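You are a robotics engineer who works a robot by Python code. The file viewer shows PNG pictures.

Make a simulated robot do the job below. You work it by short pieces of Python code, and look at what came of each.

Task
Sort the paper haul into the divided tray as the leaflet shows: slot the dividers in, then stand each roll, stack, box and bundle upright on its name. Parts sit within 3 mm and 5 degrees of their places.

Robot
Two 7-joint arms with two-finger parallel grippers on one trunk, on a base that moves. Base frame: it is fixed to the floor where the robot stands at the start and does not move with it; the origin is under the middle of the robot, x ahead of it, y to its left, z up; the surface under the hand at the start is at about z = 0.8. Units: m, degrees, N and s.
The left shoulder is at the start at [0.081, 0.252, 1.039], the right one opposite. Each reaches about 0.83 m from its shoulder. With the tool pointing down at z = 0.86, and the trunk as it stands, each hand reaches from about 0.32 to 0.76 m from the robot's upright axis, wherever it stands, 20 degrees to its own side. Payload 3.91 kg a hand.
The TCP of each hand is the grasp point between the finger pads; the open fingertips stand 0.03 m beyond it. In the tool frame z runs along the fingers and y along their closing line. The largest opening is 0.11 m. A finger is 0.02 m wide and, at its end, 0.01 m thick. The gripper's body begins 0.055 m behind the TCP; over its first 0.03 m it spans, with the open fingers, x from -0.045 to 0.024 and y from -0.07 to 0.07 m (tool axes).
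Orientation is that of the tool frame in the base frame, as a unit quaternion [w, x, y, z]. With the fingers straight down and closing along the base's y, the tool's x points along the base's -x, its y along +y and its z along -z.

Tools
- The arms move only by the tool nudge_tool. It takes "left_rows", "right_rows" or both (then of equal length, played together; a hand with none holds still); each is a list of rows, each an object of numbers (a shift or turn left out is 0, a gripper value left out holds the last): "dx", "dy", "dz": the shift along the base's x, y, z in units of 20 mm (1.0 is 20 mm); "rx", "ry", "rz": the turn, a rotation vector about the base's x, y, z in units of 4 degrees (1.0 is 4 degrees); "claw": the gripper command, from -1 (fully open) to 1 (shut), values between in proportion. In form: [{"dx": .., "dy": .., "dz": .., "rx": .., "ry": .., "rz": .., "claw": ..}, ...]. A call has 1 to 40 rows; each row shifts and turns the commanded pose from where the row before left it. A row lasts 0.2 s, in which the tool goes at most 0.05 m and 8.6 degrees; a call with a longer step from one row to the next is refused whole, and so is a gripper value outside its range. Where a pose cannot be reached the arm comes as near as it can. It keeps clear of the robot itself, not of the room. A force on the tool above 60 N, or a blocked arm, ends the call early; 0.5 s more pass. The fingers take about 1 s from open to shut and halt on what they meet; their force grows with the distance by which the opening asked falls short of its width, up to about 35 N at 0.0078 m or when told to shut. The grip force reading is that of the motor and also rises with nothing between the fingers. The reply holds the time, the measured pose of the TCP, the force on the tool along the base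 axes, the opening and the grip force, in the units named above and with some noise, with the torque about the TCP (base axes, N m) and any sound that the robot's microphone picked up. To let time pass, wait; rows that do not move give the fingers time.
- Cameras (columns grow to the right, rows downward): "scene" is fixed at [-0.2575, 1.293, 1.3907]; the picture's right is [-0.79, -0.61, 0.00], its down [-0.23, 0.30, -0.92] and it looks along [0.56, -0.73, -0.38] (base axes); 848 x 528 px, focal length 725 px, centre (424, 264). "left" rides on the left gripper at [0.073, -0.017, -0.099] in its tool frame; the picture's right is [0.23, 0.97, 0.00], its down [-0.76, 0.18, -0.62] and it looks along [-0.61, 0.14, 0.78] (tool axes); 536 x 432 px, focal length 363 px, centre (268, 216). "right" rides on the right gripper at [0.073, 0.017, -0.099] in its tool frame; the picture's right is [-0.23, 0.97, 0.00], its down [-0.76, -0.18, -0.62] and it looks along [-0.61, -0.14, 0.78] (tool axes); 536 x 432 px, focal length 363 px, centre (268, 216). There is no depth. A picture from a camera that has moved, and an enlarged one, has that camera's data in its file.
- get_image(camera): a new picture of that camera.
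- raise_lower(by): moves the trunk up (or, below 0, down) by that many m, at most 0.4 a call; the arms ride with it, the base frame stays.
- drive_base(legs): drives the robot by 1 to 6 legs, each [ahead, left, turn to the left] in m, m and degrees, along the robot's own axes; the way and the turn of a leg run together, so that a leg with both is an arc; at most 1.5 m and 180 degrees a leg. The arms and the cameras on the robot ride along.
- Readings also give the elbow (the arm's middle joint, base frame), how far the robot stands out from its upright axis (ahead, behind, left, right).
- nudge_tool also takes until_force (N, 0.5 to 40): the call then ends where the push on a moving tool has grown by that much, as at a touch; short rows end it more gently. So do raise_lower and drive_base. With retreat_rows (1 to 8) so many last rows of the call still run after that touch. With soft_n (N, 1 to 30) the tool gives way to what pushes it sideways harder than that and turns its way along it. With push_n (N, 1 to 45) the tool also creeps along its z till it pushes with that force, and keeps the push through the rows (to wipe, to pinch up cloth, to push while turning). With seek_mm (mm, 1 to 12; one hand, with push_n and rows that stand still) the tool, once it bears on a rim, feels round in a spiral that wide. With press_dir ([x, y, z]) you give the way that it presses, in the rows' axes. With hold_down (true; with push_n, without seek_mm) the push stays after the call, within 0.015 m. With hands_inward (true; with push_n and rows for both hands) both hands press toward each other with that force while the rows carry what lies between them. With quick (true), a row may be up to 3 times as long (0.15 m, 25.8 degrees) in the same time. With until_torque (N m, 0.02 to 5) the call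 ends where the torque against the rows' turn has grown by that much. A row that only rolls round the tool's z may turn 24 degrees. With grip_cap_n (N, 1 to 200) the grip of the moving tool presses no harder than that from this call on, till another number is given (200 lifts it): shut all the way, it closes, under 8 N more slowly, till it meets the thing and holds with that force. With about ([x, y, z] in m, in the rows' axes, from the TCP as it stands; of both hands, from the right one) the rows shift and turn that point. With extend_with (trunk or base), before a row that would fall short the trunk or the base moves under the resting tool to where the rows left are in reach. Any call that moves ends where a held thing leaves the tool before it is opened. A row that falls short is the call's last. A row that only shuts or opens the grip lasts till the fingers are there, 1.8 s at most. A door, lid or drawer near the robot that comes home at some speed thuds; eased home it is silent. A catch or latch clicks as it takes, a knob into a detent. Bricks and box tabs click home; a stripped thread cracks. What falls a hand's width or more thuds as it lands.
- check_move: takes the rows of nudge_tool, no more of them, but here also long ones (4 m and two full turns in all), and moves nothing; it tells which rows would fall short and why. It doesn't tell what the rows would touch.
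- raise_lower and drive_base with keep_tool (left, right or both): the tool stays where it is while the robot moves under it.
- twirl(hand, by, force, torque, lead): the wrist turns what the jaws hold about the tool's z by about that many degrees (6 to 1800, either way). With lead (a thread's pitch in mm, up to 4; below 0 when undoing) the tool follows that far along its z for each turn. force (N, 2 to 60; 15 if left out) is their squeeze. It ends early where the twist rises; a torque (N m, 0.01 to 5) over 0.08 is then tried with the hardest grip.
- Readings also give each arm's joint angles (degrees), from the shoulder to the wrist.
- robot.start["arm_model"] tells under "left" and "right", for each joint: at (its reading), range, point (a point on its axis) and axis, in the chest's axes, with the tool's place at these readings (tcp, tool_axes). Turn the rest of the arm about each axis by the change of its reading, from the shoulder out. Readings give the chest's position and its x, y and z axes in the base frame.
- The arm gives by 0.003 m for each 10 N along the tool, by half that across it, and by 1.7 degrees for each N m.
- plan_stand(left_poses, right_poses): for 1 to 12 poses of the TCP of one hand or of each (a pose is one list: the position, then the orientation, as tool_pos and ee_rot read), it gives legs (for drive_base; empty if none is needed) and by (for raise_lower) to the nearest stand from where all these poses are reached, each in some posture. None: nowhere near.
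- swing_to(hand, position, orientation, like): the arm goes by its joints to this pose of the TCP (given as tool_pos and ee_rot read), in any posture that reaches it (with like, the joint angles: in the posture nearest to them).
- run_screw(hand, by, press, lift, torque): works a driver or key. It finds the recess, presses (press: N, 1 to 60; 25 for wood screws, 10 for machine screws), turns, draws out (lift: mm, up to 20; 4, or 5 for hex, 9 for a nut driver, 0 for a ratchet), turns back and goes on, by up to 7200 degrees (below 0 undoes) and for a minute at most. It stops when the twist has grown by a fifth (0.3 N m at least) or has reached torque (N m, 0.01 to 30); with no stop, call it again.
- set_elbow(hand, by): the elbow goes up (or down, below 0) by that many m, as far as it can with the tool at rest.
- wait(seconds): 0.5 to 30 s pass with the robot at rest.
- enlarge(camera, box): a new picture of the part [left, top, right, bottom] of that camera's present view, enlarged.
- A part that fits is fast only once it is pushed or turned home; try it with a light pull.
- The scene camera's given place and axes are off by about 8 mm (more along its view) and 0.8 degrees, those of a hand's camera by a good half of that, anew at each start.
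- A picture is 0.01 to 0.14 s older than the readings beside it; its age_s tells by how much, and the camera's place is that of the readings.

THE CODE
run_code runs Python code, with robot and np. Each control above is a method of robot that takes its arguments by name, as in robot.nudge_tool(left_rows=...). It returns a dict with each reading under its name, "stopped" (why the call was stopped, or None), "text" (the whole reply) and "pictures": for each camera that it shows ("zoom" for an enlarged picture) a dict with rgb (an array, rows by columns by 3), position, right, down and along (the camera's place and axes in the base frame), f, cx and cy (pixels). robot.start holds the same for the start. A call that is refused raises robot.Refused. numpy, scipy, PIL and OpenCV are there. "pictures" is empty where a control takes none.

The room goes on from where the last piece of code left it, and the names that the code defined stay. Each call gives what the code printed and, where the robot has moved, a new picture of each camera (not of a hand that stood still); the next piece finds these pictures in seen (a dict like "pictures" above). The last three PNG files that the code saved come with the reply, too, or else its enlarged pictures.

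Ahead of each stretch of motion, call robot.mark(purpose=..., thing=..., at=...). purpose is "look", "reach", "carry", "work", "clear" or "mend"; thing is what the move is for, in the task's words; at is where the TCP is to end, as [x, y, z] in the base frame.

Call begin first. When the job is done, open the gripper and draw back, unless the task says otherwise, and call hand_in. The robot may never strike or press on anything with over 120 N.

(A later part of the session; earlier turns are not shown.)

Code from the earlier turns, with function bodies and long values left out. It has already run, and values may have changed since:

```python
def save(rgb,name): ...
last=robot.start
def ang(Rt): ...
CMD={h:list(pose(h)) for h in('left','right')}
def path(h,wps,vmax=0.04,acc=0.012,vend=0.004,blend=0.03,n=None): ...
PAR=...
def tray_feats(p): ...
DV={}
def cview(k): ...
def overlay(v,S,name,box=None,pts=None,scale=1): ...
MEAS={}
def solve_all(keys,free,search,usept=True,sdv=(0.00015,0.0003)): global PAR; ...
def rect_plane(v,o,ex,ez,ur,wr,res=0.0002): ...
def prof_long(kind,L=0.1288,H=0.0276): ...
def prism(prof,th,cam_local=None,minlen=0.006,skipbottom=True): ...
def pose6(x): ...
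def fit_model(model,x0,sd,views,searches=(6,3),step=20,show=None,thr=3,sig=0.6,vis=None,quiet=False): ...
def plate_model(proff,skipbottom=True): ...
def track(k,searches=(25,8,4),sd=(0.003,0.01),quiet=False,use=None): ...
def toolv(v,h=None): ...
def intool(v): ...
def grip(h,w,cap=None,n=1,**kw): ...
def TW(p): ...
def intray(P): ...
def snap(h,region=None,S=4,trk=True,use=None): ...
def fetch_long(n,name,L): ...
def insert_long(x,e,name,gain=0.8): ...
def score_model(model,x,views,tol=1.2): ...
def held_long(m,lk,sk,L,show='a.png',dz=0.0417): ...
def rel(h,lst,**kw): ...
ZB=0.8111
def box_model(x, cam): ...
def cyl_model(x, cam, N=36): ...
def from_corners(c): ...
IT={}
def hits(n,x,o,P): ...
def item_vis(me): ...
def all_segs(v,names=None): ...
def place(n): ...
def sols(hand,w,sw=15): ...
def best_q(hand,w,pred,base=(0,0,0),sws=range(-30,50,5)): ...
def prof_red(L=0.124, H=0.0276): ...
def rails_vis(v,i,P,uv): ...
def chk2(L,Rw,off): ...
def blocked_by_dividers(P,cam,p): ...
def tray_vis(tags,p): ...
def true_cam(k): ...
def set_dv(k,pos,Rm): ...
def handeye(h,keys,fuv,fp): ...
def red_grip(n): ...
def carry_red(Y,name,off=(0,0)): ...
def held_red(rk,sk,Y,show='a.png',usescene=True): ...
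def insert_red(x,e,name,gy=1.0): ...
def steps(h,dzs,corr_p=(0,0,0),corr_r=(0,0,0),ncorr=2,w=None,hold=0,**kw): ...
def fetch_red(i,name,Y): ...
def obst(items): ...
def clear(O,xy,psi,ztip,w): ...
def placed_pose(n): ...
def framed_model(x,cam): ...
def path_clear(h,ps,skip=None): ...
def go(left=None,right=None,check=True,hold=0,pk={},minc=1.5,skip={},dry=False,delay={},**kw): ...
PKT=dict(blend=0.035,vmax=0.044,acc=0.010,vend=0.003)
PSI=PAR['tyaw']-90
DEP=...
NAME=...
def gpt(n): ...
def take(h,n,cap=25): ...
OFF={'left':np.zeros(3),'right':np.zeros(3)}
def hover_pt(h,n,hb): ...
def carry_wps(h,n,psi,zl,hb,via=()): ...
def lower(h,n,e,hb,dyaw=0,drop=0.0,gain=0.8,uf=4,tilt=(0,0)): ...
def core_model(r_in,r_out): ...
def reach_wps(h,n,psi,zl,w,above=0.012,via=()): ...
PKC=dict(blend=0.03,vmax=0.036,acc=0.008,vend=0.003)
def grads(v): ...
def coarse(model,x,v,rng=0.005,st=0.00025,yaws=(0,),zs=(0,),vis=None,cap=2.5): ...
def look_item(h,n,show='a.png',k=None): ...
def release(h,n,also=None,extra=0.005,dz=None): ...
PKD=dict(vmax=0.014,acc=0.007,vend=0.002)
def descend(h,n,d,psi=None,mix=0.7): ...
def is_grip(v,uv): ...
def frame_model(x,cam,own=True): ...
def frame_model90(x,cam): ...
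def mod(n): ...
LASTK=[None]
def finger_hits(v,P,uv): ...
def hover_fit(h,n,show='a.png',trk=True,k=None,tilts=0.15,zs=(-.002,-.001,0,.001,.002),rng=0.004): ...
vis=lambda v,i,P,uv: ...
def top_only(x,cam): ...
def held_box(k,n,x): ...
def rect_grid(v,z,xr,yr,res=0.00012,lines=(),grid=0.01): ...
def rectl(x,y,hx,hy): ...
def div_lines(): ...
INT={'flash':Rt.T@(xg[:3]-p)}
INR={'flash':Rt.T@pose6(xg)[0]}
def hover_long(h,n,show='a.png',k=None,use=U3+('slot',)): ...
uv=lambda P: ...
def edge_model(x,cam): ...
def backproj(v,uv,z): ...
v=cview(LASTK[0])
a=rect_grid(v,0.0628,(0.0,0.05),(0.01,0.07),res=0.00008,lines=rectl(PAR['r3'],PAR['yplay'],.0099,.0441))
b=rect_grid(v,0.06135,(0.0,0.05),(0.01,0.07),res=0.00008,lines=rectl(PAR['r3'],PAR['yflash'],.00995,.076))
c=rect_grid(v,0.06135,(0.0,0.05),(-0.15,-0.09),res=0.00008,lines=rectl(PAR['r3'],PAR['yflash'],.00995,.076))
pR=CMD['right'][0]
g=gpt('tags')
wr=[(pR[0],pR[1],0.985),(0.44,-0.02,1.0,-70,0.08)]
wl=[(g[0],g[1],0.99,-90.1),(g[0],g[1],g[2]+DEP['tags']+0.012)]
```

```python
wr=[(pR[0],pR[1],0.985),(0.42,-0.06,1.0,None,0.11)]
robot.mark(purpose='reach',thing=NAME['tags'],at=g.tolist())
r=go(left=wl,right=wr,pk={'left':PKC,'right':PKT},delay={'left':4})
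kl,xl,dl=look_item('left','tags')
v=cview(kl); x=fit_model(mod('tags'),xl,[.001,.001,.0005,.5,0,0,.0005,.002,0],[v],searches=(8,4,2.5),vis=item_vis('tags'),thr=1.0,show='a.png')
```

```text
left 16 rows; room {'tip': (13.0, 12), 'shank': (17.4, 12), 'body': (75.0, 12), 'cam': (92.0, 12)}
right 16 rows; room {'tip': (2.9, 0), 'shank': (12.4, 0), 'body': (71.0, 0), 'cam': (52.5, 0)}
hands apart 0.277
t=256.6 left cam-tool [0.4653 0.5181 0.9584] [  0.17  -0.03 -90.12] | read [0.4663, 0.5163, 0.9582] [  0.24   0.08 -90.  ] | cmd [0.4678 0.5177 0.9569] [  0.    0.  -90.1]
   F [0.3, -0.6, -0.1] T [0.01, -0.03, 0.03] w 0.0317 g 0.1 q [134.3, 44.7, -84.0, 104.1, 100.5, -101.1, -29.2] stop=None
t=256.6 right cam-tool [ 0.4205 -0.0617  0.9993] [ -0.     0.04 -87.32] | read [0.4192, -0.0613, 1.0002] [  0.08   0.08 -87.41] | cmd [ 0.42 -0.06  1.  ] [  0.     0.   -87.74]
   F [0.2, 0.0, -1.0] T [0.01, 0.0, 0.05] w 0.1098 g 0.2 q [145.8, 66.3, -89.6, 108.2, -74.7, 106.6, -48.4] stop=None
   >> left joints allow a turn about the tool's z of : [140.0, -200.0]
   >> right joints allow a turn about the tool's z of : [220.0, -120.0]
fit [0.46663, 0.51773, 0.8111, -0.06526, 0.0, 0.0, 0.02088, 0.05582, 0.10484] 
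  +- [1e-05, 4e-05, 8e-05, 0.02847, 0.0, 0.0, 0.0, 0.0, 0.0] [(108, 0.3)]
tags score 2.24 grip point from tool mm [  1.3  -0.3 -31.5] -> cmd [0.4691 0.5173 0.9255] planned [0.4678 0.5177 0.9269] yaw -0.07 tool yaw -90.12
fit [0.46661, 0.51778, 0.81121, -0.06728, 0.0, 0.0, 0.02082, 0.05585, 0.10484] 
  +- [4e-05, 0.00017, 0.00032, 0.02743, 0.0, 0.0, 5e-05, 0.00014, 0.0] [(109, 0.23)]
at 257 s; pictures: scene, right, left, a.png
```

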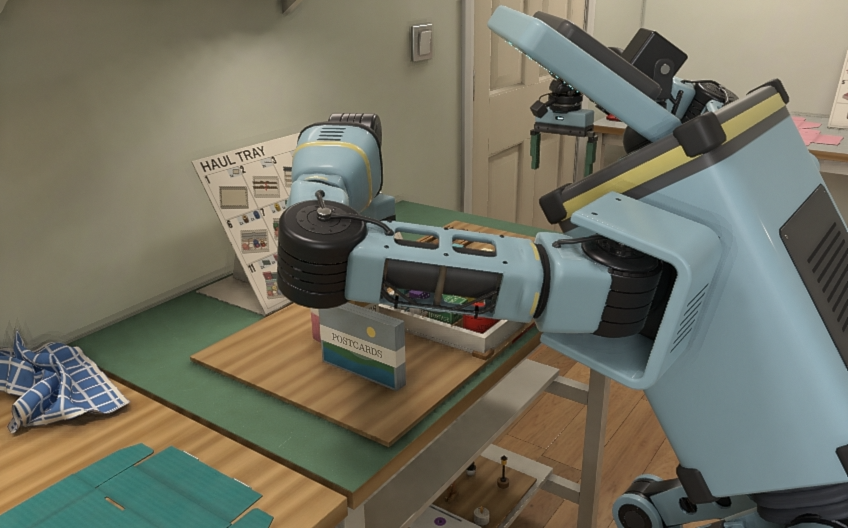

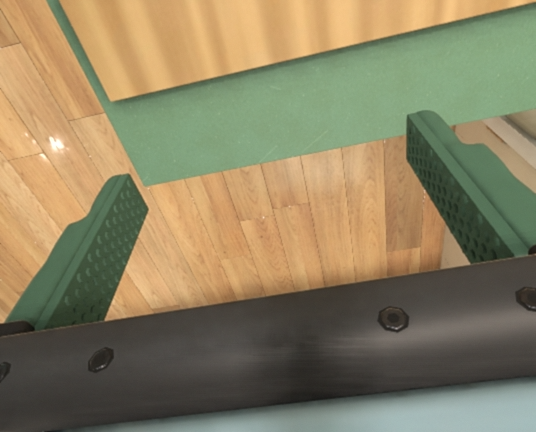

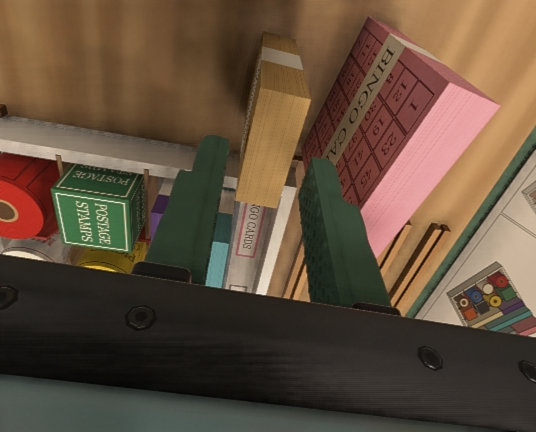

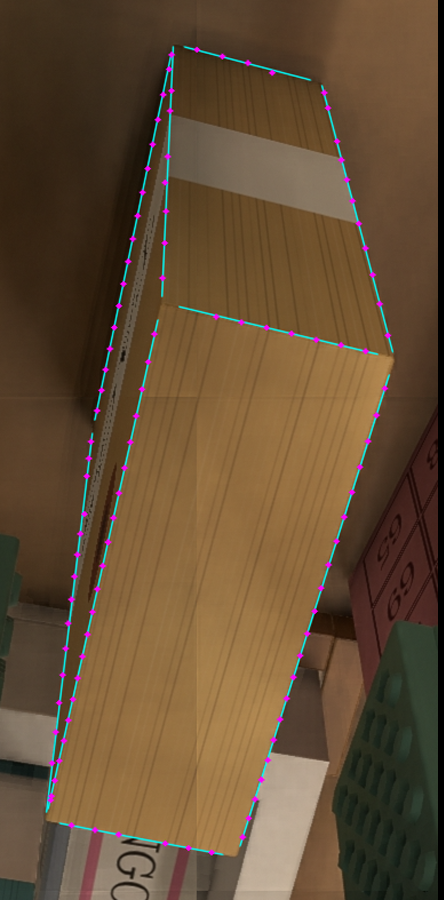

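```python
g=np.array([0.4688,0.5174,0.926]); robot.mark(purpose='reach',thing=NAME['tags'],at=g.tolist())
r=go(left=[(*g,-90.1)],pk=PKD)
take('left','tags')
OFF['left']=np.array([0.001,0.0,0])
wl=carry_wps('left','tags',PSI,1.033,0.090)
go(left=wl,pk=PKC,dry=True)
for p_ in path('left',wl,**PKC): print(p_[0].round(3),ang(p_[1])[2].round(0))
```

```text
left 5 rows; room {'tip': (4.0, 4), 'shank': (5.9, 4), 'body': (44.0, 4), 'cam': (61.0, 4)}
t=258.0 left cam-tool [0.467  0.5183 0.9258] [  0.22  -0.03 -90.19] | read [0.4676, 0.5175, 0.9272] [  0.24   0.08 -90.  ] | cmd [0.4688 0.5174 0.926 ] [  0.    0.  -90.1]
   F [-1.6, 0.0, -0.4] T [0.0, 0.0, -0.05] w 0.0317 g 0.1 q [130.9, 45.2, -85.0, 105.5, 97.4, -98.4, -29.0] stop=None
   >> left joints allow a turn about the tool's z of : [140.0, -200.0]
t=258.8 left cam-tool [0.467  0.5184 0.9258] [  0.22  -0.05 -90.18] | read [0.4676, 0.5176, 0.9271] [  0.24   0.08 -90.  ] | cmd [0.4688 0.5174 0.926 ] [  0.    0.  -90.1]
   F [0.2, -0.1, 0.1] T [0.01, -0.01, 0.0] w 0.0203 g 22.9 q [130.9, 45.2, -85.0, 105.5, 97.4, -98.4, -29.0] stop=None
   >> left joints allow a turn about the tool's z of : [140.0, -200.0]
left 16 rows; room {'tip': (18.4, 0), 'shank': (10.9, 0), 'body': (47.4, 0), 'cam': (64.4, 0), 'item': (8.1, 15)}
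[0.469 0.517 0.933] -90.0
[0.469 0.517 0.947] -90.0
[0.469 0.517 0.969] -90.0
[0.469 0.517 0.999] -90.0
[0.468 0.505 1.029] -90.0
[0.467 0.471 1.033] -90.0
[0.466 0.436 1.033] -89.0
[0.465 0.401 1.033] -89.0
[0.464 0.367 1.033] -89.0
[0.463 0.332 1.033] -89.0
[0.462 0.298 1.033] -88.0
[0.461 0.271 1.033] -88.0
[0.46  0.249 1.033] -88.0
[0.46  0.234 1.031] -88.0
[0.459 0.229 1.026] -88.0
[0.459 0.229 1.023] -88.0
at 259 s; pictures: scene, left
```

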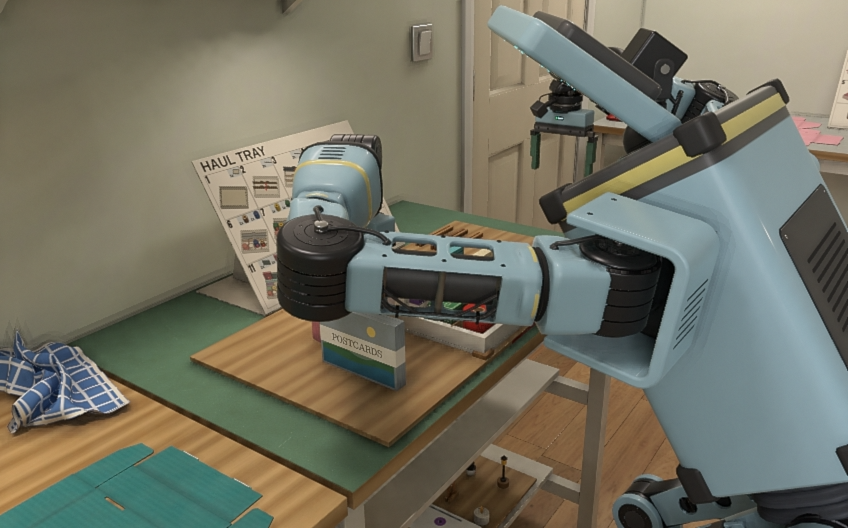

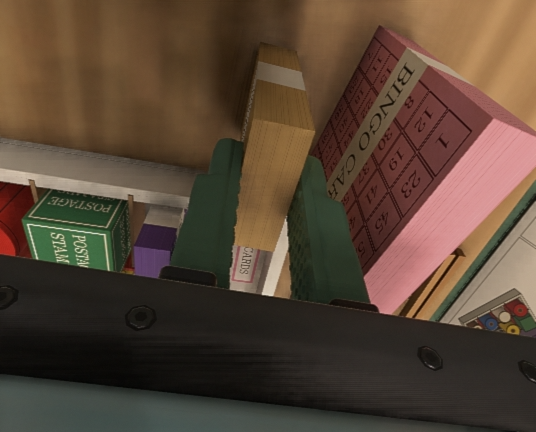

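```python
robot.mark(purpose='carry',thing=NAME['tags'],at=hover_pt('left','tags',0).tolist())
r=go(left=wl,pk=PKC)
x,e=hover_fit('left','tags',tilts=0.4)
v=cview(LASTK[0]); kinds,S,W,tags=tray_feats(PAR)
overlay(v,list(mod('tags')(x,v['position']).values())+all_segs(v,['punch','flash'])+[s for s,t in zip(S,tags) if t!='line'],'b.png',(0,0,2144,1280),pts=MEAS[LASTK[0]][1],scale=0.72)
```

```text
left 16 rows; room {'tip': (18.4, 0), 'shank': (10.9, 0), 'body': (47.4, 0), 'cam': (64.4, 0), 'item': (8.1, 15)}
t=262.5 left cam-tool [0.4586 0.2285 1.0232] [  0.35   0.03 -87.75] | read [0.4588, 0.227, 1.0236] [  0.41  -0.07 -87.73] | cmd [0.4594 0.2288 1.023 ] [  0.     0.   -87.64]
   F [-0.6, -0.5, -2.3] T [0.01, -0.02, 0.0] w 0.0203 g 22.7 q [144.6, -2.2, -86.2, 70.0, 108.6, -99.9, -13.2] stop=None
   >> left joints allow a turn about the tool's z of : [160.0, -200.0]
track l84 32 med 0.08 p80 0.21 d [ 0.26 -0.06 -0.7   0.08 -0.55  0.95] +- [0.64 0.6  0.4  2.16 1.88 0.96]
fit [0.45853, 0.22955, 0.90819, 2.20833, -0.26763, 0.1497, 0.02088, 0.05582, 0.10484] 
  +- [2e-05, 4e-05, 7e-05, 0.03074, 0.01333, 0.0202, 0.0, 0.0, 0.0] [(100, 0.18)]
tags score 2.08 bottom off mm [ 0.12  0.79 91.07] top [-0.37  0.51] tilt [-0.27  0.15] dyaw -0.15 in tool [ -0.21  -0.1  115.48] tool-cmd [-0.78  0.29  0.71] [  0.35   0.02 -87.81]
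at 262 s; pictures: scene, left, a.png, b.png
```

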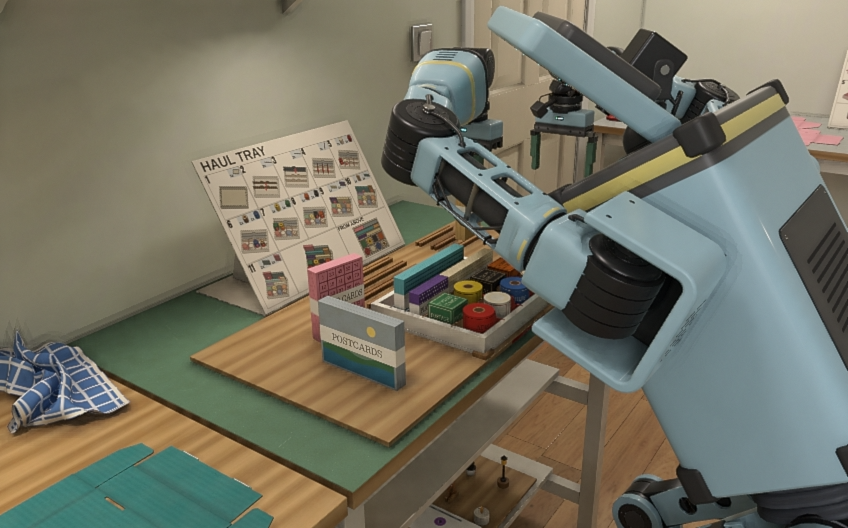

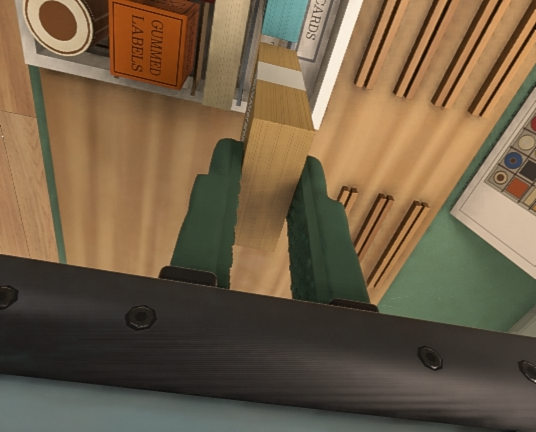

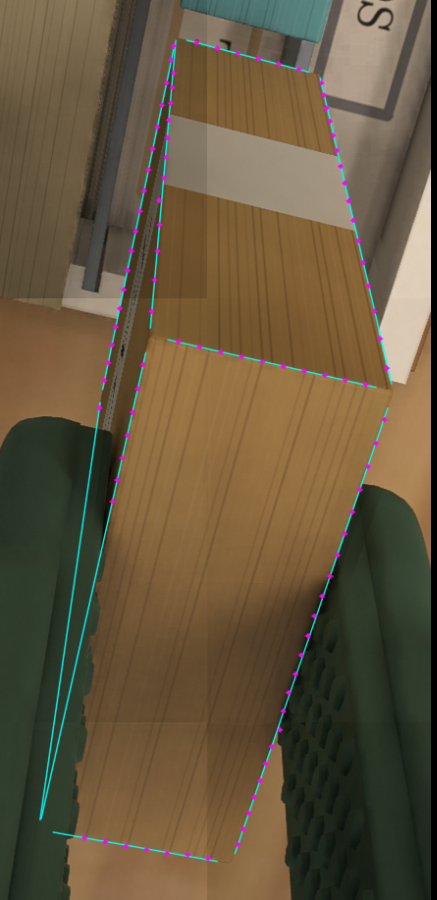

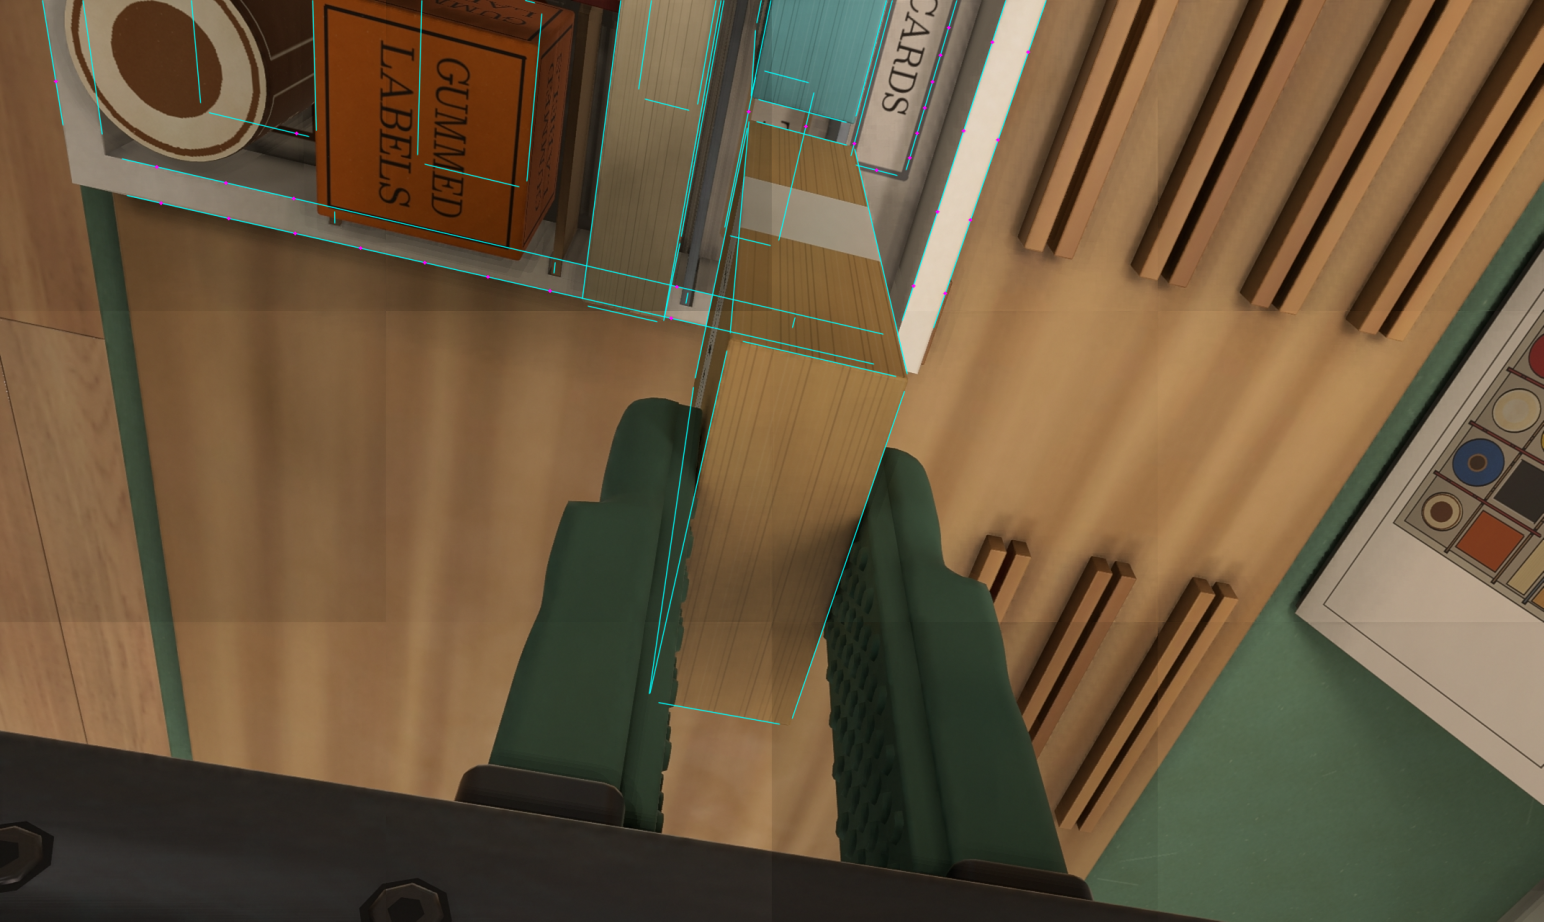

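```python
KS1=snap('scene',region=[370,230,570,370]); KL1=LASTK[0]
r=lower('left','tags',np.array([0.0002,0.0004,0]),0.0908,dyaw=0.1,gain=1.0)
x2,e2=hover_fit('left','tags',tilts=0.4)
v=cview(LASTK[0])
overlay(v,list(mod('tags')(x2,v['position']).values())+all_segs(v,['punch','flash'])+[s for s,t in zip(S,tags) if t!='line'],'a.png',(0,0,2144,1280),pts=MEAS[LASTK[0]][1],scale=0.72)
```

```text
t=267.2 left cam-tool [0.459  0.2296 0.9315] [  0.55  -0.07 -87.6 ] | read [0.4582, 0.2275, 0.9333] [  0.41  -0.07 -87.73] | cmd [0.4593 0.2283 0.9307] [  0.     0.   -87.54]
   F [-0.1, 0.5, 0.3] T [-0.03, 0.01, -0.02] w 0.0203 g 23.2 q [137.2, -0.2, -91.2, 77.5, 103.1, -92.0, -9.9] stop=None
   >> left joints allow a turn about the tool's z of : [160.0, -200.0]
went down 0.0903 of 0.0908
track l86 23 med 0.16 p80 0.22 d [-0.11  1.11 -0.72 -1.24 -2.11  2.  ] +- [0.53 0.45 0.57 2.17 2.04 1.03]
fit [0.45848, 0.22931, 0.81734, 2.24656, -0.16813, 0.07351, 0.02088, 0.05582, 0.10484] 
  +- [0.00021, 0.00019, 0.0001, 0.03808, 0.10868, 0.08143, 0.0, 0.0, 0.0] [(55, 0.16)]
tags score 2.2 bottom off mm [0.06 0.55 0.22] top [-0.25  0.42] tilt [-0.17  0.07] dyaw -0.11 in tool [ -0.61  -0.44 115.54] tool-cmd [-0.5   0.63  2.23] [  0.47  -0.07 -87.77]
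at 267 s; pictures: scene, left, a.png
```

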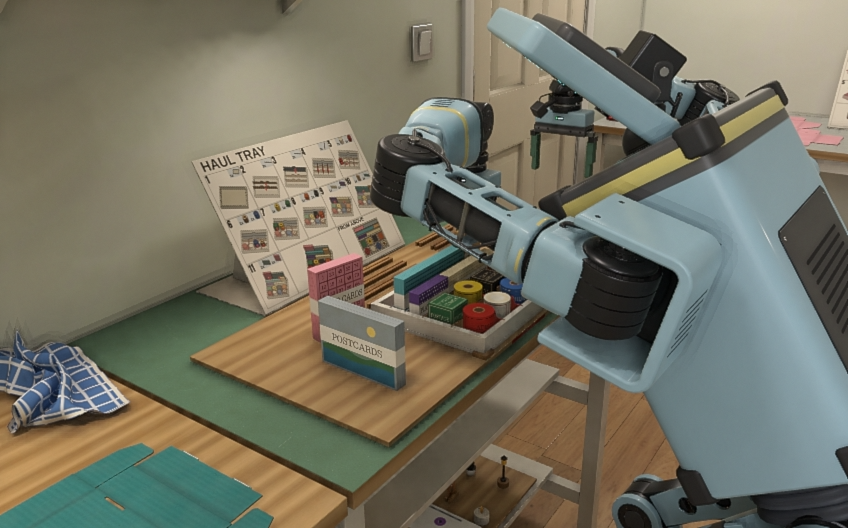

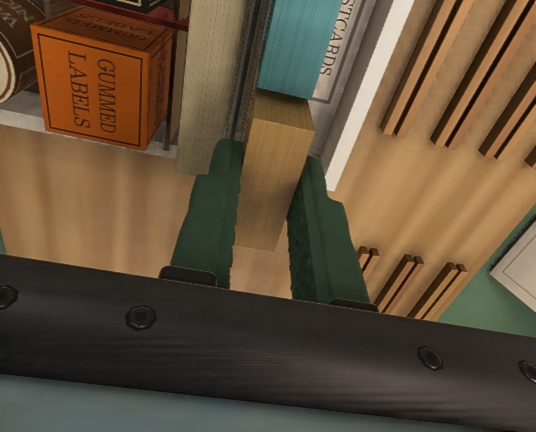

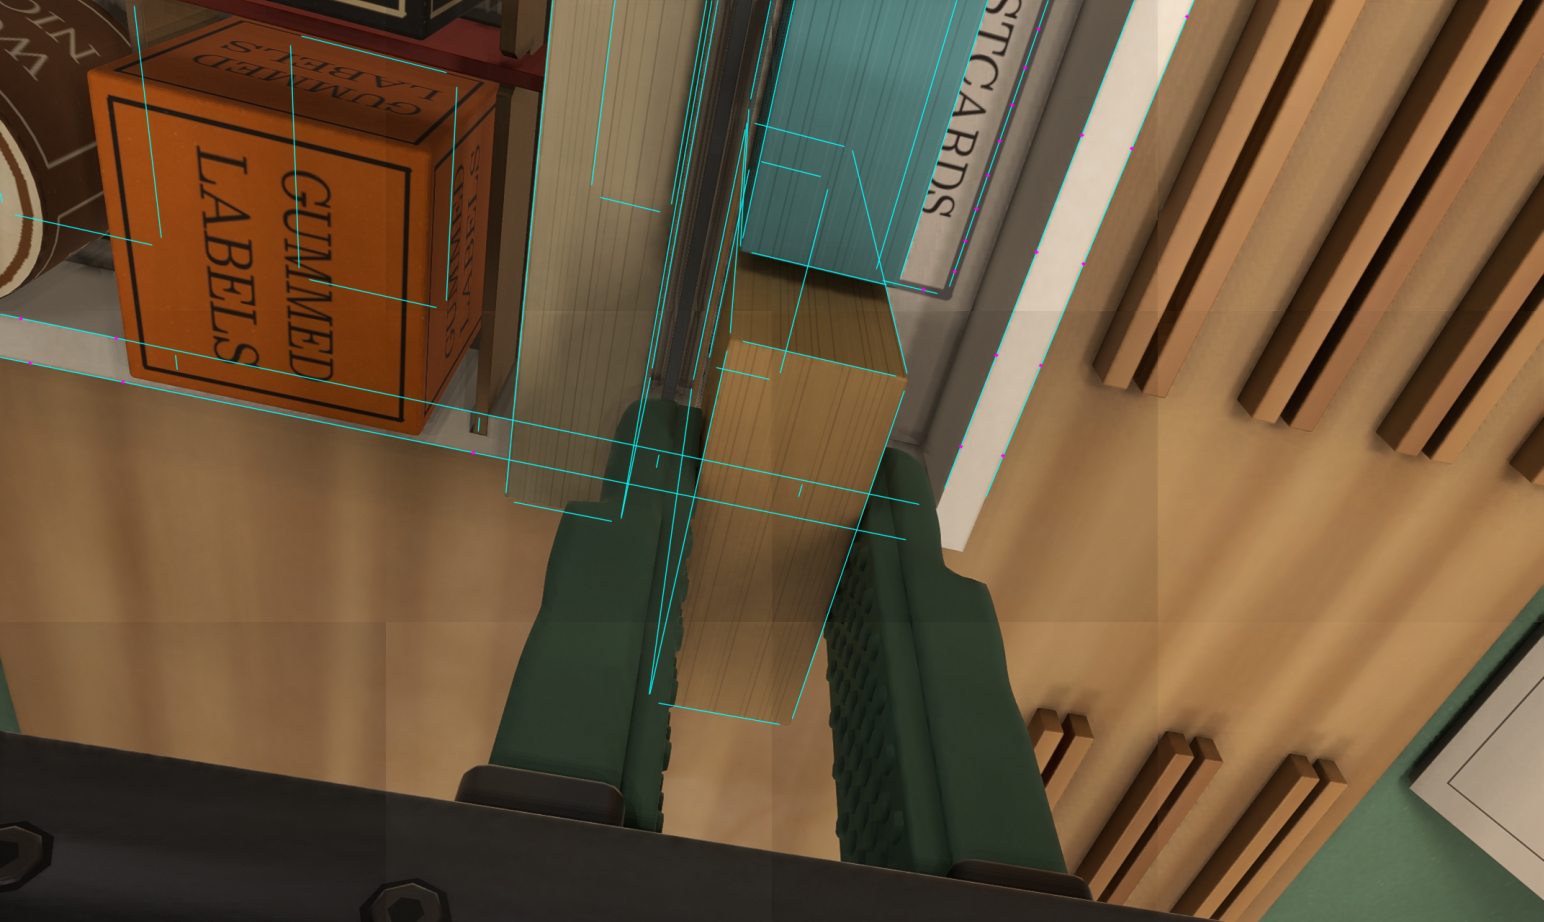

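```python
robot.mark(purpose='clear',thing=NAME['tags'],at=CMD['left'][0].tolist())
r=release('left','tags',extra=0.006,dz=0.001)
DEP['post']=0.018
wl=reach_wps('left','post',1.1,0.985,0.036,above=0.014)
go(left=wl,pk=PKT,dry=True)
for p_ in path('left',wl,**PKT): print(p_[0].round(3),ang(p_[1])[2].round(0))
```

```text
t=267.9 left cam-tool [0.459  0.2296 0.9315] [  0.54  -0.06 -87.59] | read [0.4582, 0.2276, 0.9333] [  0.41  -0.07 -87.73] | cmd [0.4593 0.2283 0.9317] [  0.     0.   -87.54]
   F [-0.2, 0.8, 0.4] T [-0.02, 0.02, -0.02] w 0.0274 g 0.0 q [137.2, -0.2, -91.2, 77.5, 103.1, -92.0, -9.9] stop=None
   >> left joints allow a turn about the tool's z of : [160.0, -200.0]
left 17 rows; room {'tip': (3.2, 0), 'shank': (9.1, 0), 'body': (67.6, 0), 'cam': (84.6, 0)}
[0.459 0.228 0.939] -88.0
[0.459 0.228 0.957] -88.0
[0.458 0.238 0.98 ] -85.0
[0.453 0.267 0.985] -78.0
[0.447 0.301 0.985] -70.0
[0.442 0.335 0.985] -62.0
[0.436 0.369 0.985] -54.0
[0.431 0.403 0.985] -46.0
[0.425 0.437 0.985] -37.0
[0.42  0.471 0.985] -29.0
[0.414 0.505 0.985] -21.0
[0.409 0.538 0.985] -13.0
[0.404 0.565 0.985] -7.0
[0.401 0.586 0.983] -2.0
[0.399 0.597 0.973] 1.0
[0.399 0.597 0.962] 1.0
[0.399 0.597 0.959] 1.0
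at 268 s; pictures: scene, left
```

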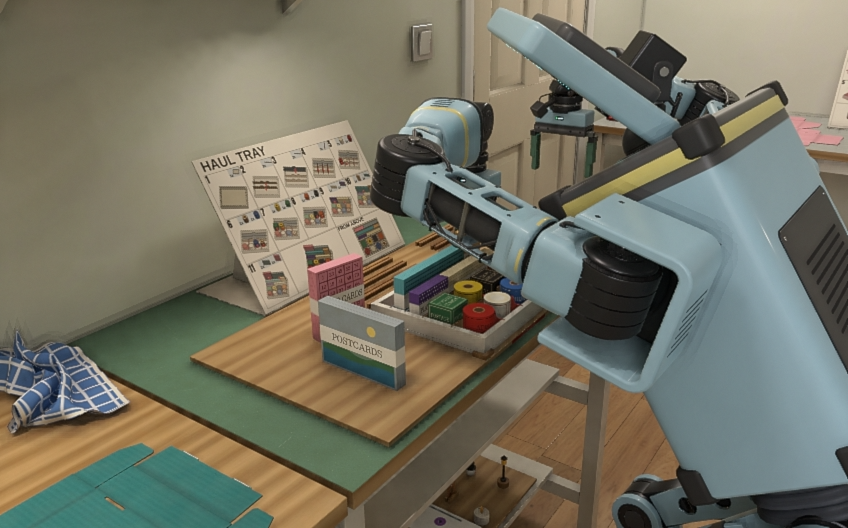

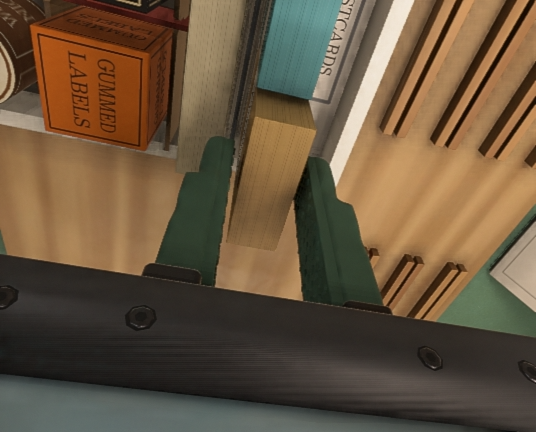

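```python
robot.mark(purpose='reach',thing=NAME['post'],at=gpt('post').tolist())
r=go(left=wl,pk=PKT)
kl,xl,dl=look_item('left','post')
v=cview(kl); overlay(v,all_segs(v,['post','bingo'])+[s for s,t in zip(S,tags) if t in('rimi','rimo')],'b.png',(0,0,2144,1280),scale=0.72)
```

```text
left 17 rows; room {'tip': (3.2, 0), 'shank': (9.1, 0), 'body': (67.6, 0), 'cam': (84.6, 0)}
t=271.7 left cam-tool [0.3968 0.5984 0.9593] [-0.18  0.04  0.9 ] | read [0.3974, 0.5985, 0.9598] [-0.11 -0.    0.92] | cmd [0.3988 0.5973 0.959 ] [0.  0.  1.1]
   F [-0.2, -0.8, 0.4] T [-0.02, 0.0, 0.02] w 0.0353 g 0.0 q [146.5, 63.0, -96.9, 119.1, 105.8, -96.7, 57.3] stop=None
   >> left joints allow a turn about the tool's z of : [230.0, -110.0]
fit [0.39802, 0.59685, 0.81041, 91.11026, 0.0, 0.0, 0.02184, 0.14785, 0.10493] 
  +- [0.00017, 2e-05, 0.00015, 0.01572, 0.0, 0.0, 0.0, 0.0, 0.0] [(65, 0.38)]
post score 2.45 grip point from tool mm [  1.3  -1.6 -33. ] -> cmd [0.4001 0.5958 0.9261] planned [0.3988 0.5973 0.927 ] yaw 91.11 tool yaw 0.9
at 272 s; pictures: scene, left, a.png, b.png
```

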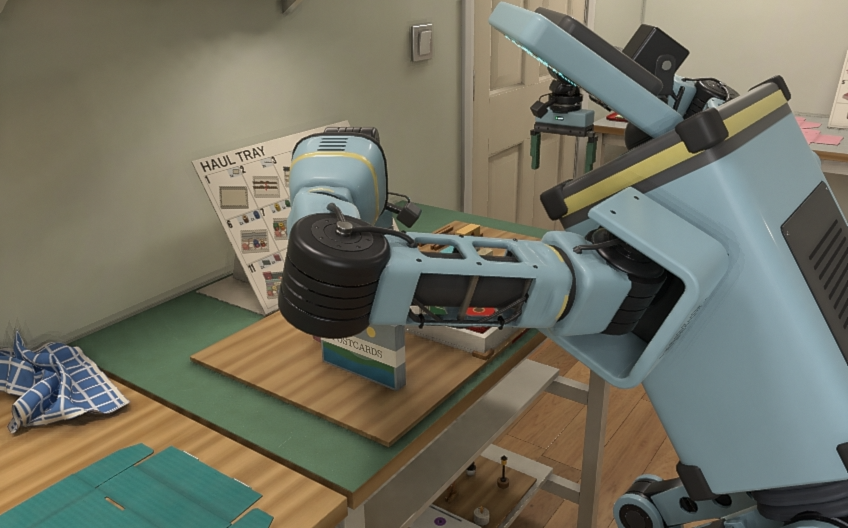

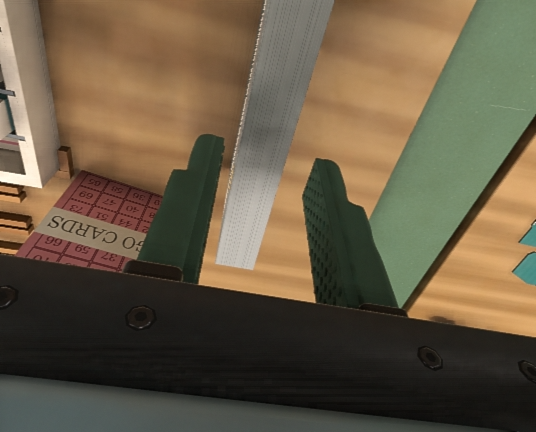

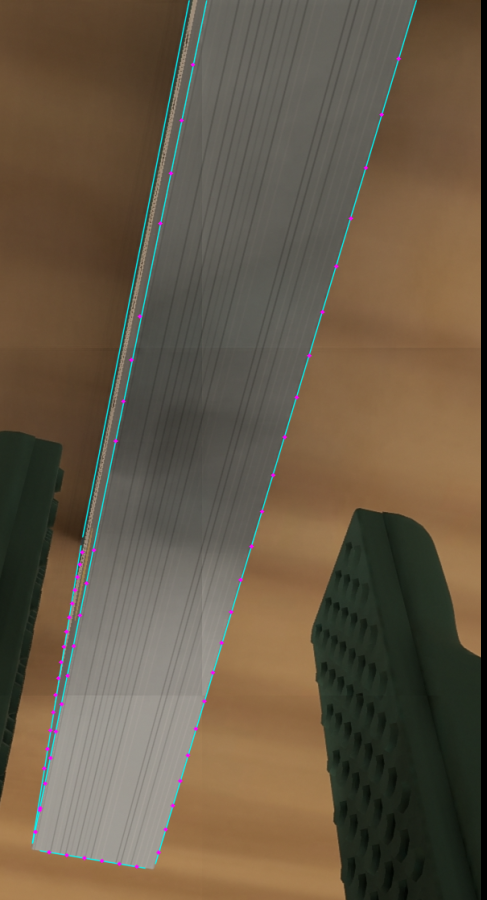

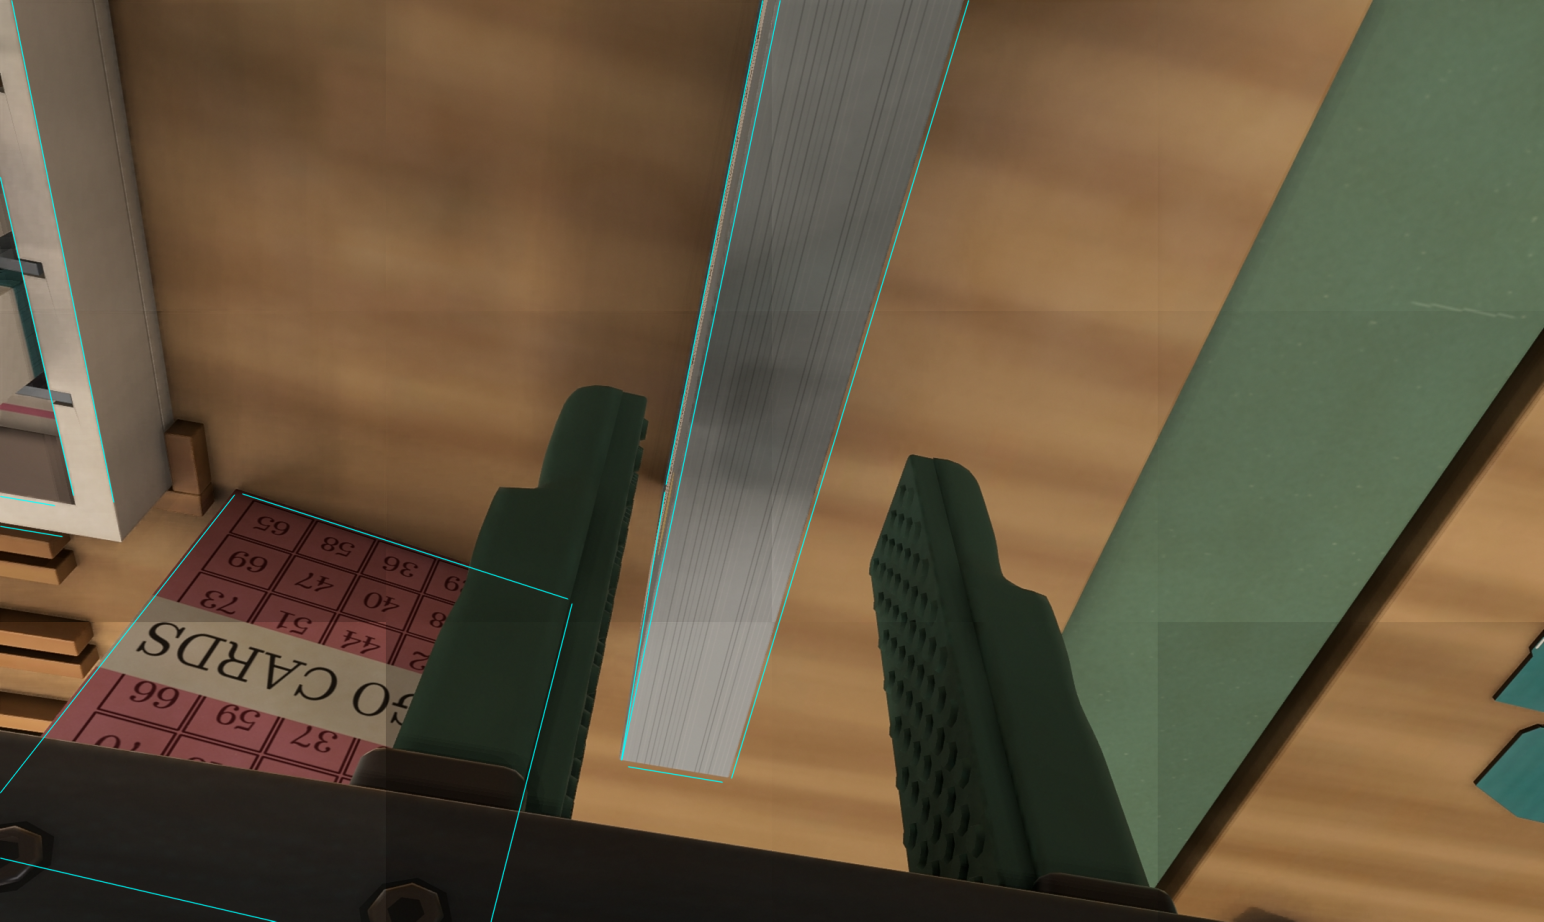

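```python
track(kl,searches=(9,6,4),sd=(0.0008,0.002),use=('rimi','rimo','slot'))
v0=cview(kl); p0,Rt0=toolv(v0); rd0=np.array(last['left_tool_pos'])
x0=xl.copy(); x0[:3]+=DV[kl][:3]; x0[2]=ZB; x0,sc=coarse(mod('post'),x0,v0,0.002,yaws=(0,),zs=(0,),vis=item_vis('post'))
xa=fit_model(mod('post'),x0,[.002,.001,.0001,.5,0,0,.0003,0,.0001],[v0],searches=(4,2.5),vis=item_vis('post'),thr=1.0)
xb0=fit_model(mod('bingo'),IT['bingo'],[.002,.002,0,.5,0,0,0,0,0],[v0],searches=(8,4,2.5),vis=lambda v,i,P,uv:not finger_hits(v,P,uv) and not hits('post',IT['post'],v['position'],P),thr=1.0)
print(p0,ang(Rt0),(xa[:3]-p0)*1000)
g=np.array([0.3993,0.5964,0.9265]); robot.mark(purpose='reach',thing=NAME['post'],at=g.tolist())
r=go(left=[(*g,1.2)],pk=PKD)
take('left','post')
kg=snap('left',trk=False); track(kg,searches=(9,6,4),sd=(0.0008,0.002),use=('rimi','rimo','slot'))
v=cview(kg); p,Rt=toolv(v); rd1=np.array(last['left_tool_pos'])
print('moved cam',(p-p0)*1000,'read',(rd1-rd0)*1000)
xb1=fit_model(mod('bingo'),IT['bingo'],[.002,.002,0,.5,0,0,0,0,0],[v],searches=(8,4,2.5),vis=lambda v,i,P,uv:not finger_hits(v,P,uv) and not hits('post',IT['post'],v['position'],P),thr=1.0)
xg=fit_model(mod('post'),xa,[0,.001,.0003,.5,0,0,0,0,0],[v],searches=(8,4,2.5),vis=lambda v,i,P,uv:not finger_hits(v,P,uv),thr=1.0)
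overlay(v,list(mod('post')(xg,v['position']).values())+list(mod('bingo')(xb1,v['position']).values())+[s for s,t in zip(S,tags) if t in('rimi','rimo','slot')],'a.png',(0,0,2144,1280),scale=0.72)
INT['post']=Rt.T@(xg[:3]-p); INR['post']=Rt.T@pose6(xg)[0]; print(p,ang(Rt),INT['post']*1000)
```

```text
track l87 13 med 0.33 p80 0.77 d [ 0.22  0.53  0.01 -1.43  0.05 -0.29] +- [0.48 0.48 0.56 1.51 1.45 1.52]
fit [0.39841, 0.59718, 0.8111, 91.13909, 0.0, 0.0, 0.0218, 0.14785, 0.10493] 
  +- [0.00015, 2e-05, 0.0001, 0.01553, 0.0, 0.0, 3e-05, 0.0, 0.0001] [(67, 0.36)]
fit [0.52116, 0.51954, 0.8111, -8.39625, 0.0, 0.0, 0.02186, 0.09579, 0.12486] 
  +- [8e-05, 4e-05, 0.0, 0.17195, 0.0, 0.0, 0.0, 0.0, 0.0] [(30, 0.06)]
[0.3973 0.5988 0.9597] [-0.1653 -0.0436  0.9105] [   1.1539   -1.604  -148.6191]
left 5 rows; room {'tip': (6.1, 4), 'shank': (8.2, 4), 'body': (64.5, 4), 'cam': (81.5, 4)}
t=273.0 left cam-tool [0.3973 0.5966 0.9272] [-0.1  -0.02  0.93] | read [0.3976, 0.5948, 0.926] [-0.11 -0.    0.92] | cmd [0.3993 0.5964 0.9265] [0.  0.  1.2]
   F [-0.3, 0.6, 0.4] T [-0.01, 0.0, 0.03] w 0.0353 g 0.0 q [142.6, 63.7, -98.2, 120.9, 101.8, -93.3, 58.0] stop=None
   >> left joints allow a turn about the tool's z of : [230.0, -110.0]
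t=273.7 left cam-tool [0.3983 0.5978 0.9254] [-0.   -0.1   0.93] | read [0.3977, 0.5959, 0.9277] [-0.11 -0.    0.92] | cmd [0.3993 0.5964 0.9265] [0.  0.  1.2]
   F [0.7, -0.4, -0.1] T [-0.03, 0.01, 0.0] w 0.0217 g 23.9 q [142.6, 63.7, -98.2, 120.8, 101.8, -93.3, 57.8] stop=None
   >> left joints allow a turn about the tool's z of : [230.0, -110.0]
track l88 2 med 0.03 p80 0.05 d [-0.33  0.09 -0.23 -0.07 -0.64 -0.15] +- [0.59 0.79 0.71 1.98 1.68 1.97]
moved cam [  1.0777  -1.4237 -34.0486] read [  0.3  -2.6 -32.1]
fit [0.52114, 0.51942, 0.8111, -8.52211, 0.0, 0.0, 0.02186, 0.09579, 0.12486] 
  +- [4e-05, 3e-05, 0.0, 0.09712, 0.0, 0.0, 0.0, 0.0, 0.0] [(30, 0.05)]
fit [0.39841, 0.59689, 0.81014, 91.11782, 0.0, 0.0, 0.0218, 0.14785, 0.10493] 
  +- [0.0, 3e-05, 0.00012, 0.02051, 0.0, 0.0, 0.0, 0.0, 0.0] [(35, 0.16)]
[0.3983 0.5974 0.9257] [-0.0336 -0.1143  0.9117] [  0.1607  -0.4009 115.526 ]
at 274 s; pictures: scene, left, a.png
```

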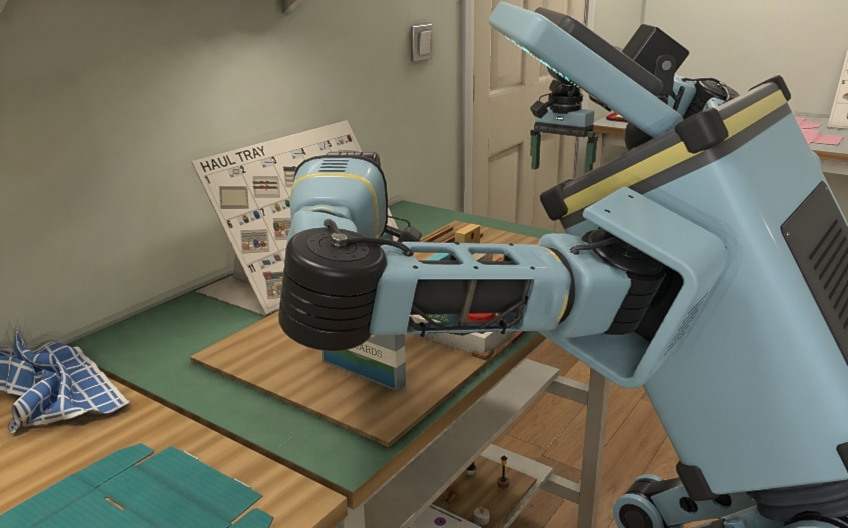

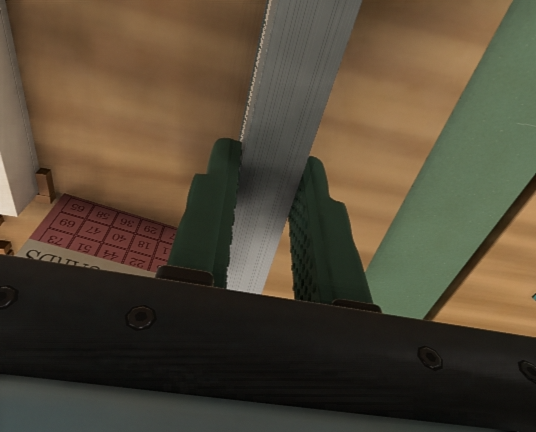

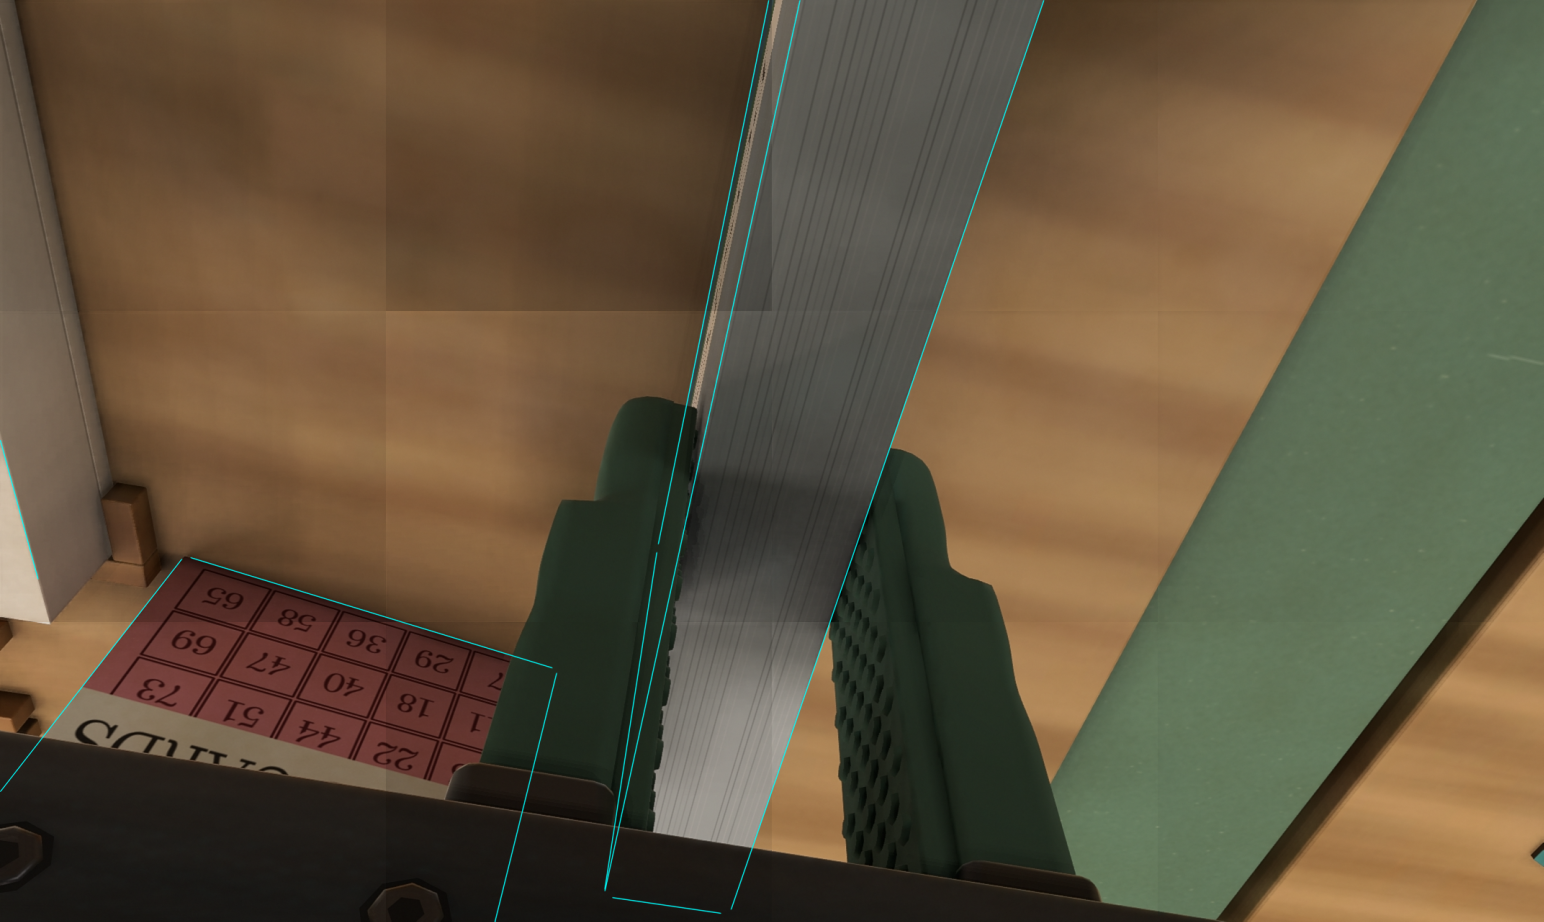

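```python
OFF['left']=np.array([0.0007,-0.0003,0])
wl=carry_wps('left','post',PSI+0.1,1.066,0.048)
go(left=wl,pk=PKC,dry=True)
for p_ in path('left',wl,**PKC): print(p_[0].round(3),ang(p_[1])[2].round(0))
```

```text
left 24 rows; room {'tip': (31.1, 23), 'shank': (54.5, 23), 'body': (80.3, 0), 'cam': (129.9, 0), 'item': (8.5, 23)}
[0.399 0.596 0.933] 1.0
[0.399 0.596 0.947] 1.0
[0.399 0.596 0.969] 1.0
[0.399 0.596 0.999] 1.0
[0.399 0.596 1.033] 1.0
[0.402 0.586 1.063] -2.0
[0.409 0.562 1.066] -8.0
[0.415 0.539 1.066] -15.0
[0.422 0.515 1.066] -21.0
[0.428 0.491 1.066] -28.0
[0.435 0.468 1.066] -34.0
[0.441 0.444 1.066] -41.0
[0.448 0.42  1.066] -48.0
[0.454 0.396 1.066] -54.0
[0.461 0.373 1.066] -61.0
[0.467 0.349 1.066] -67.0
[0.474 0.325 1.066] -74.0
[0.48  0.301 1.066] -80.0
[0.486 0.279 1.055] -87.0
[0.487 0.276 1.029] -88.0
[0.487 0.276 1.008] -88.0
[0.487 0.276 0.993] -88.0
[0.487 0.276 0.984] -88.0
[0.487 0.276 0.981] -88.0
at 274 s; pictures: scene
```

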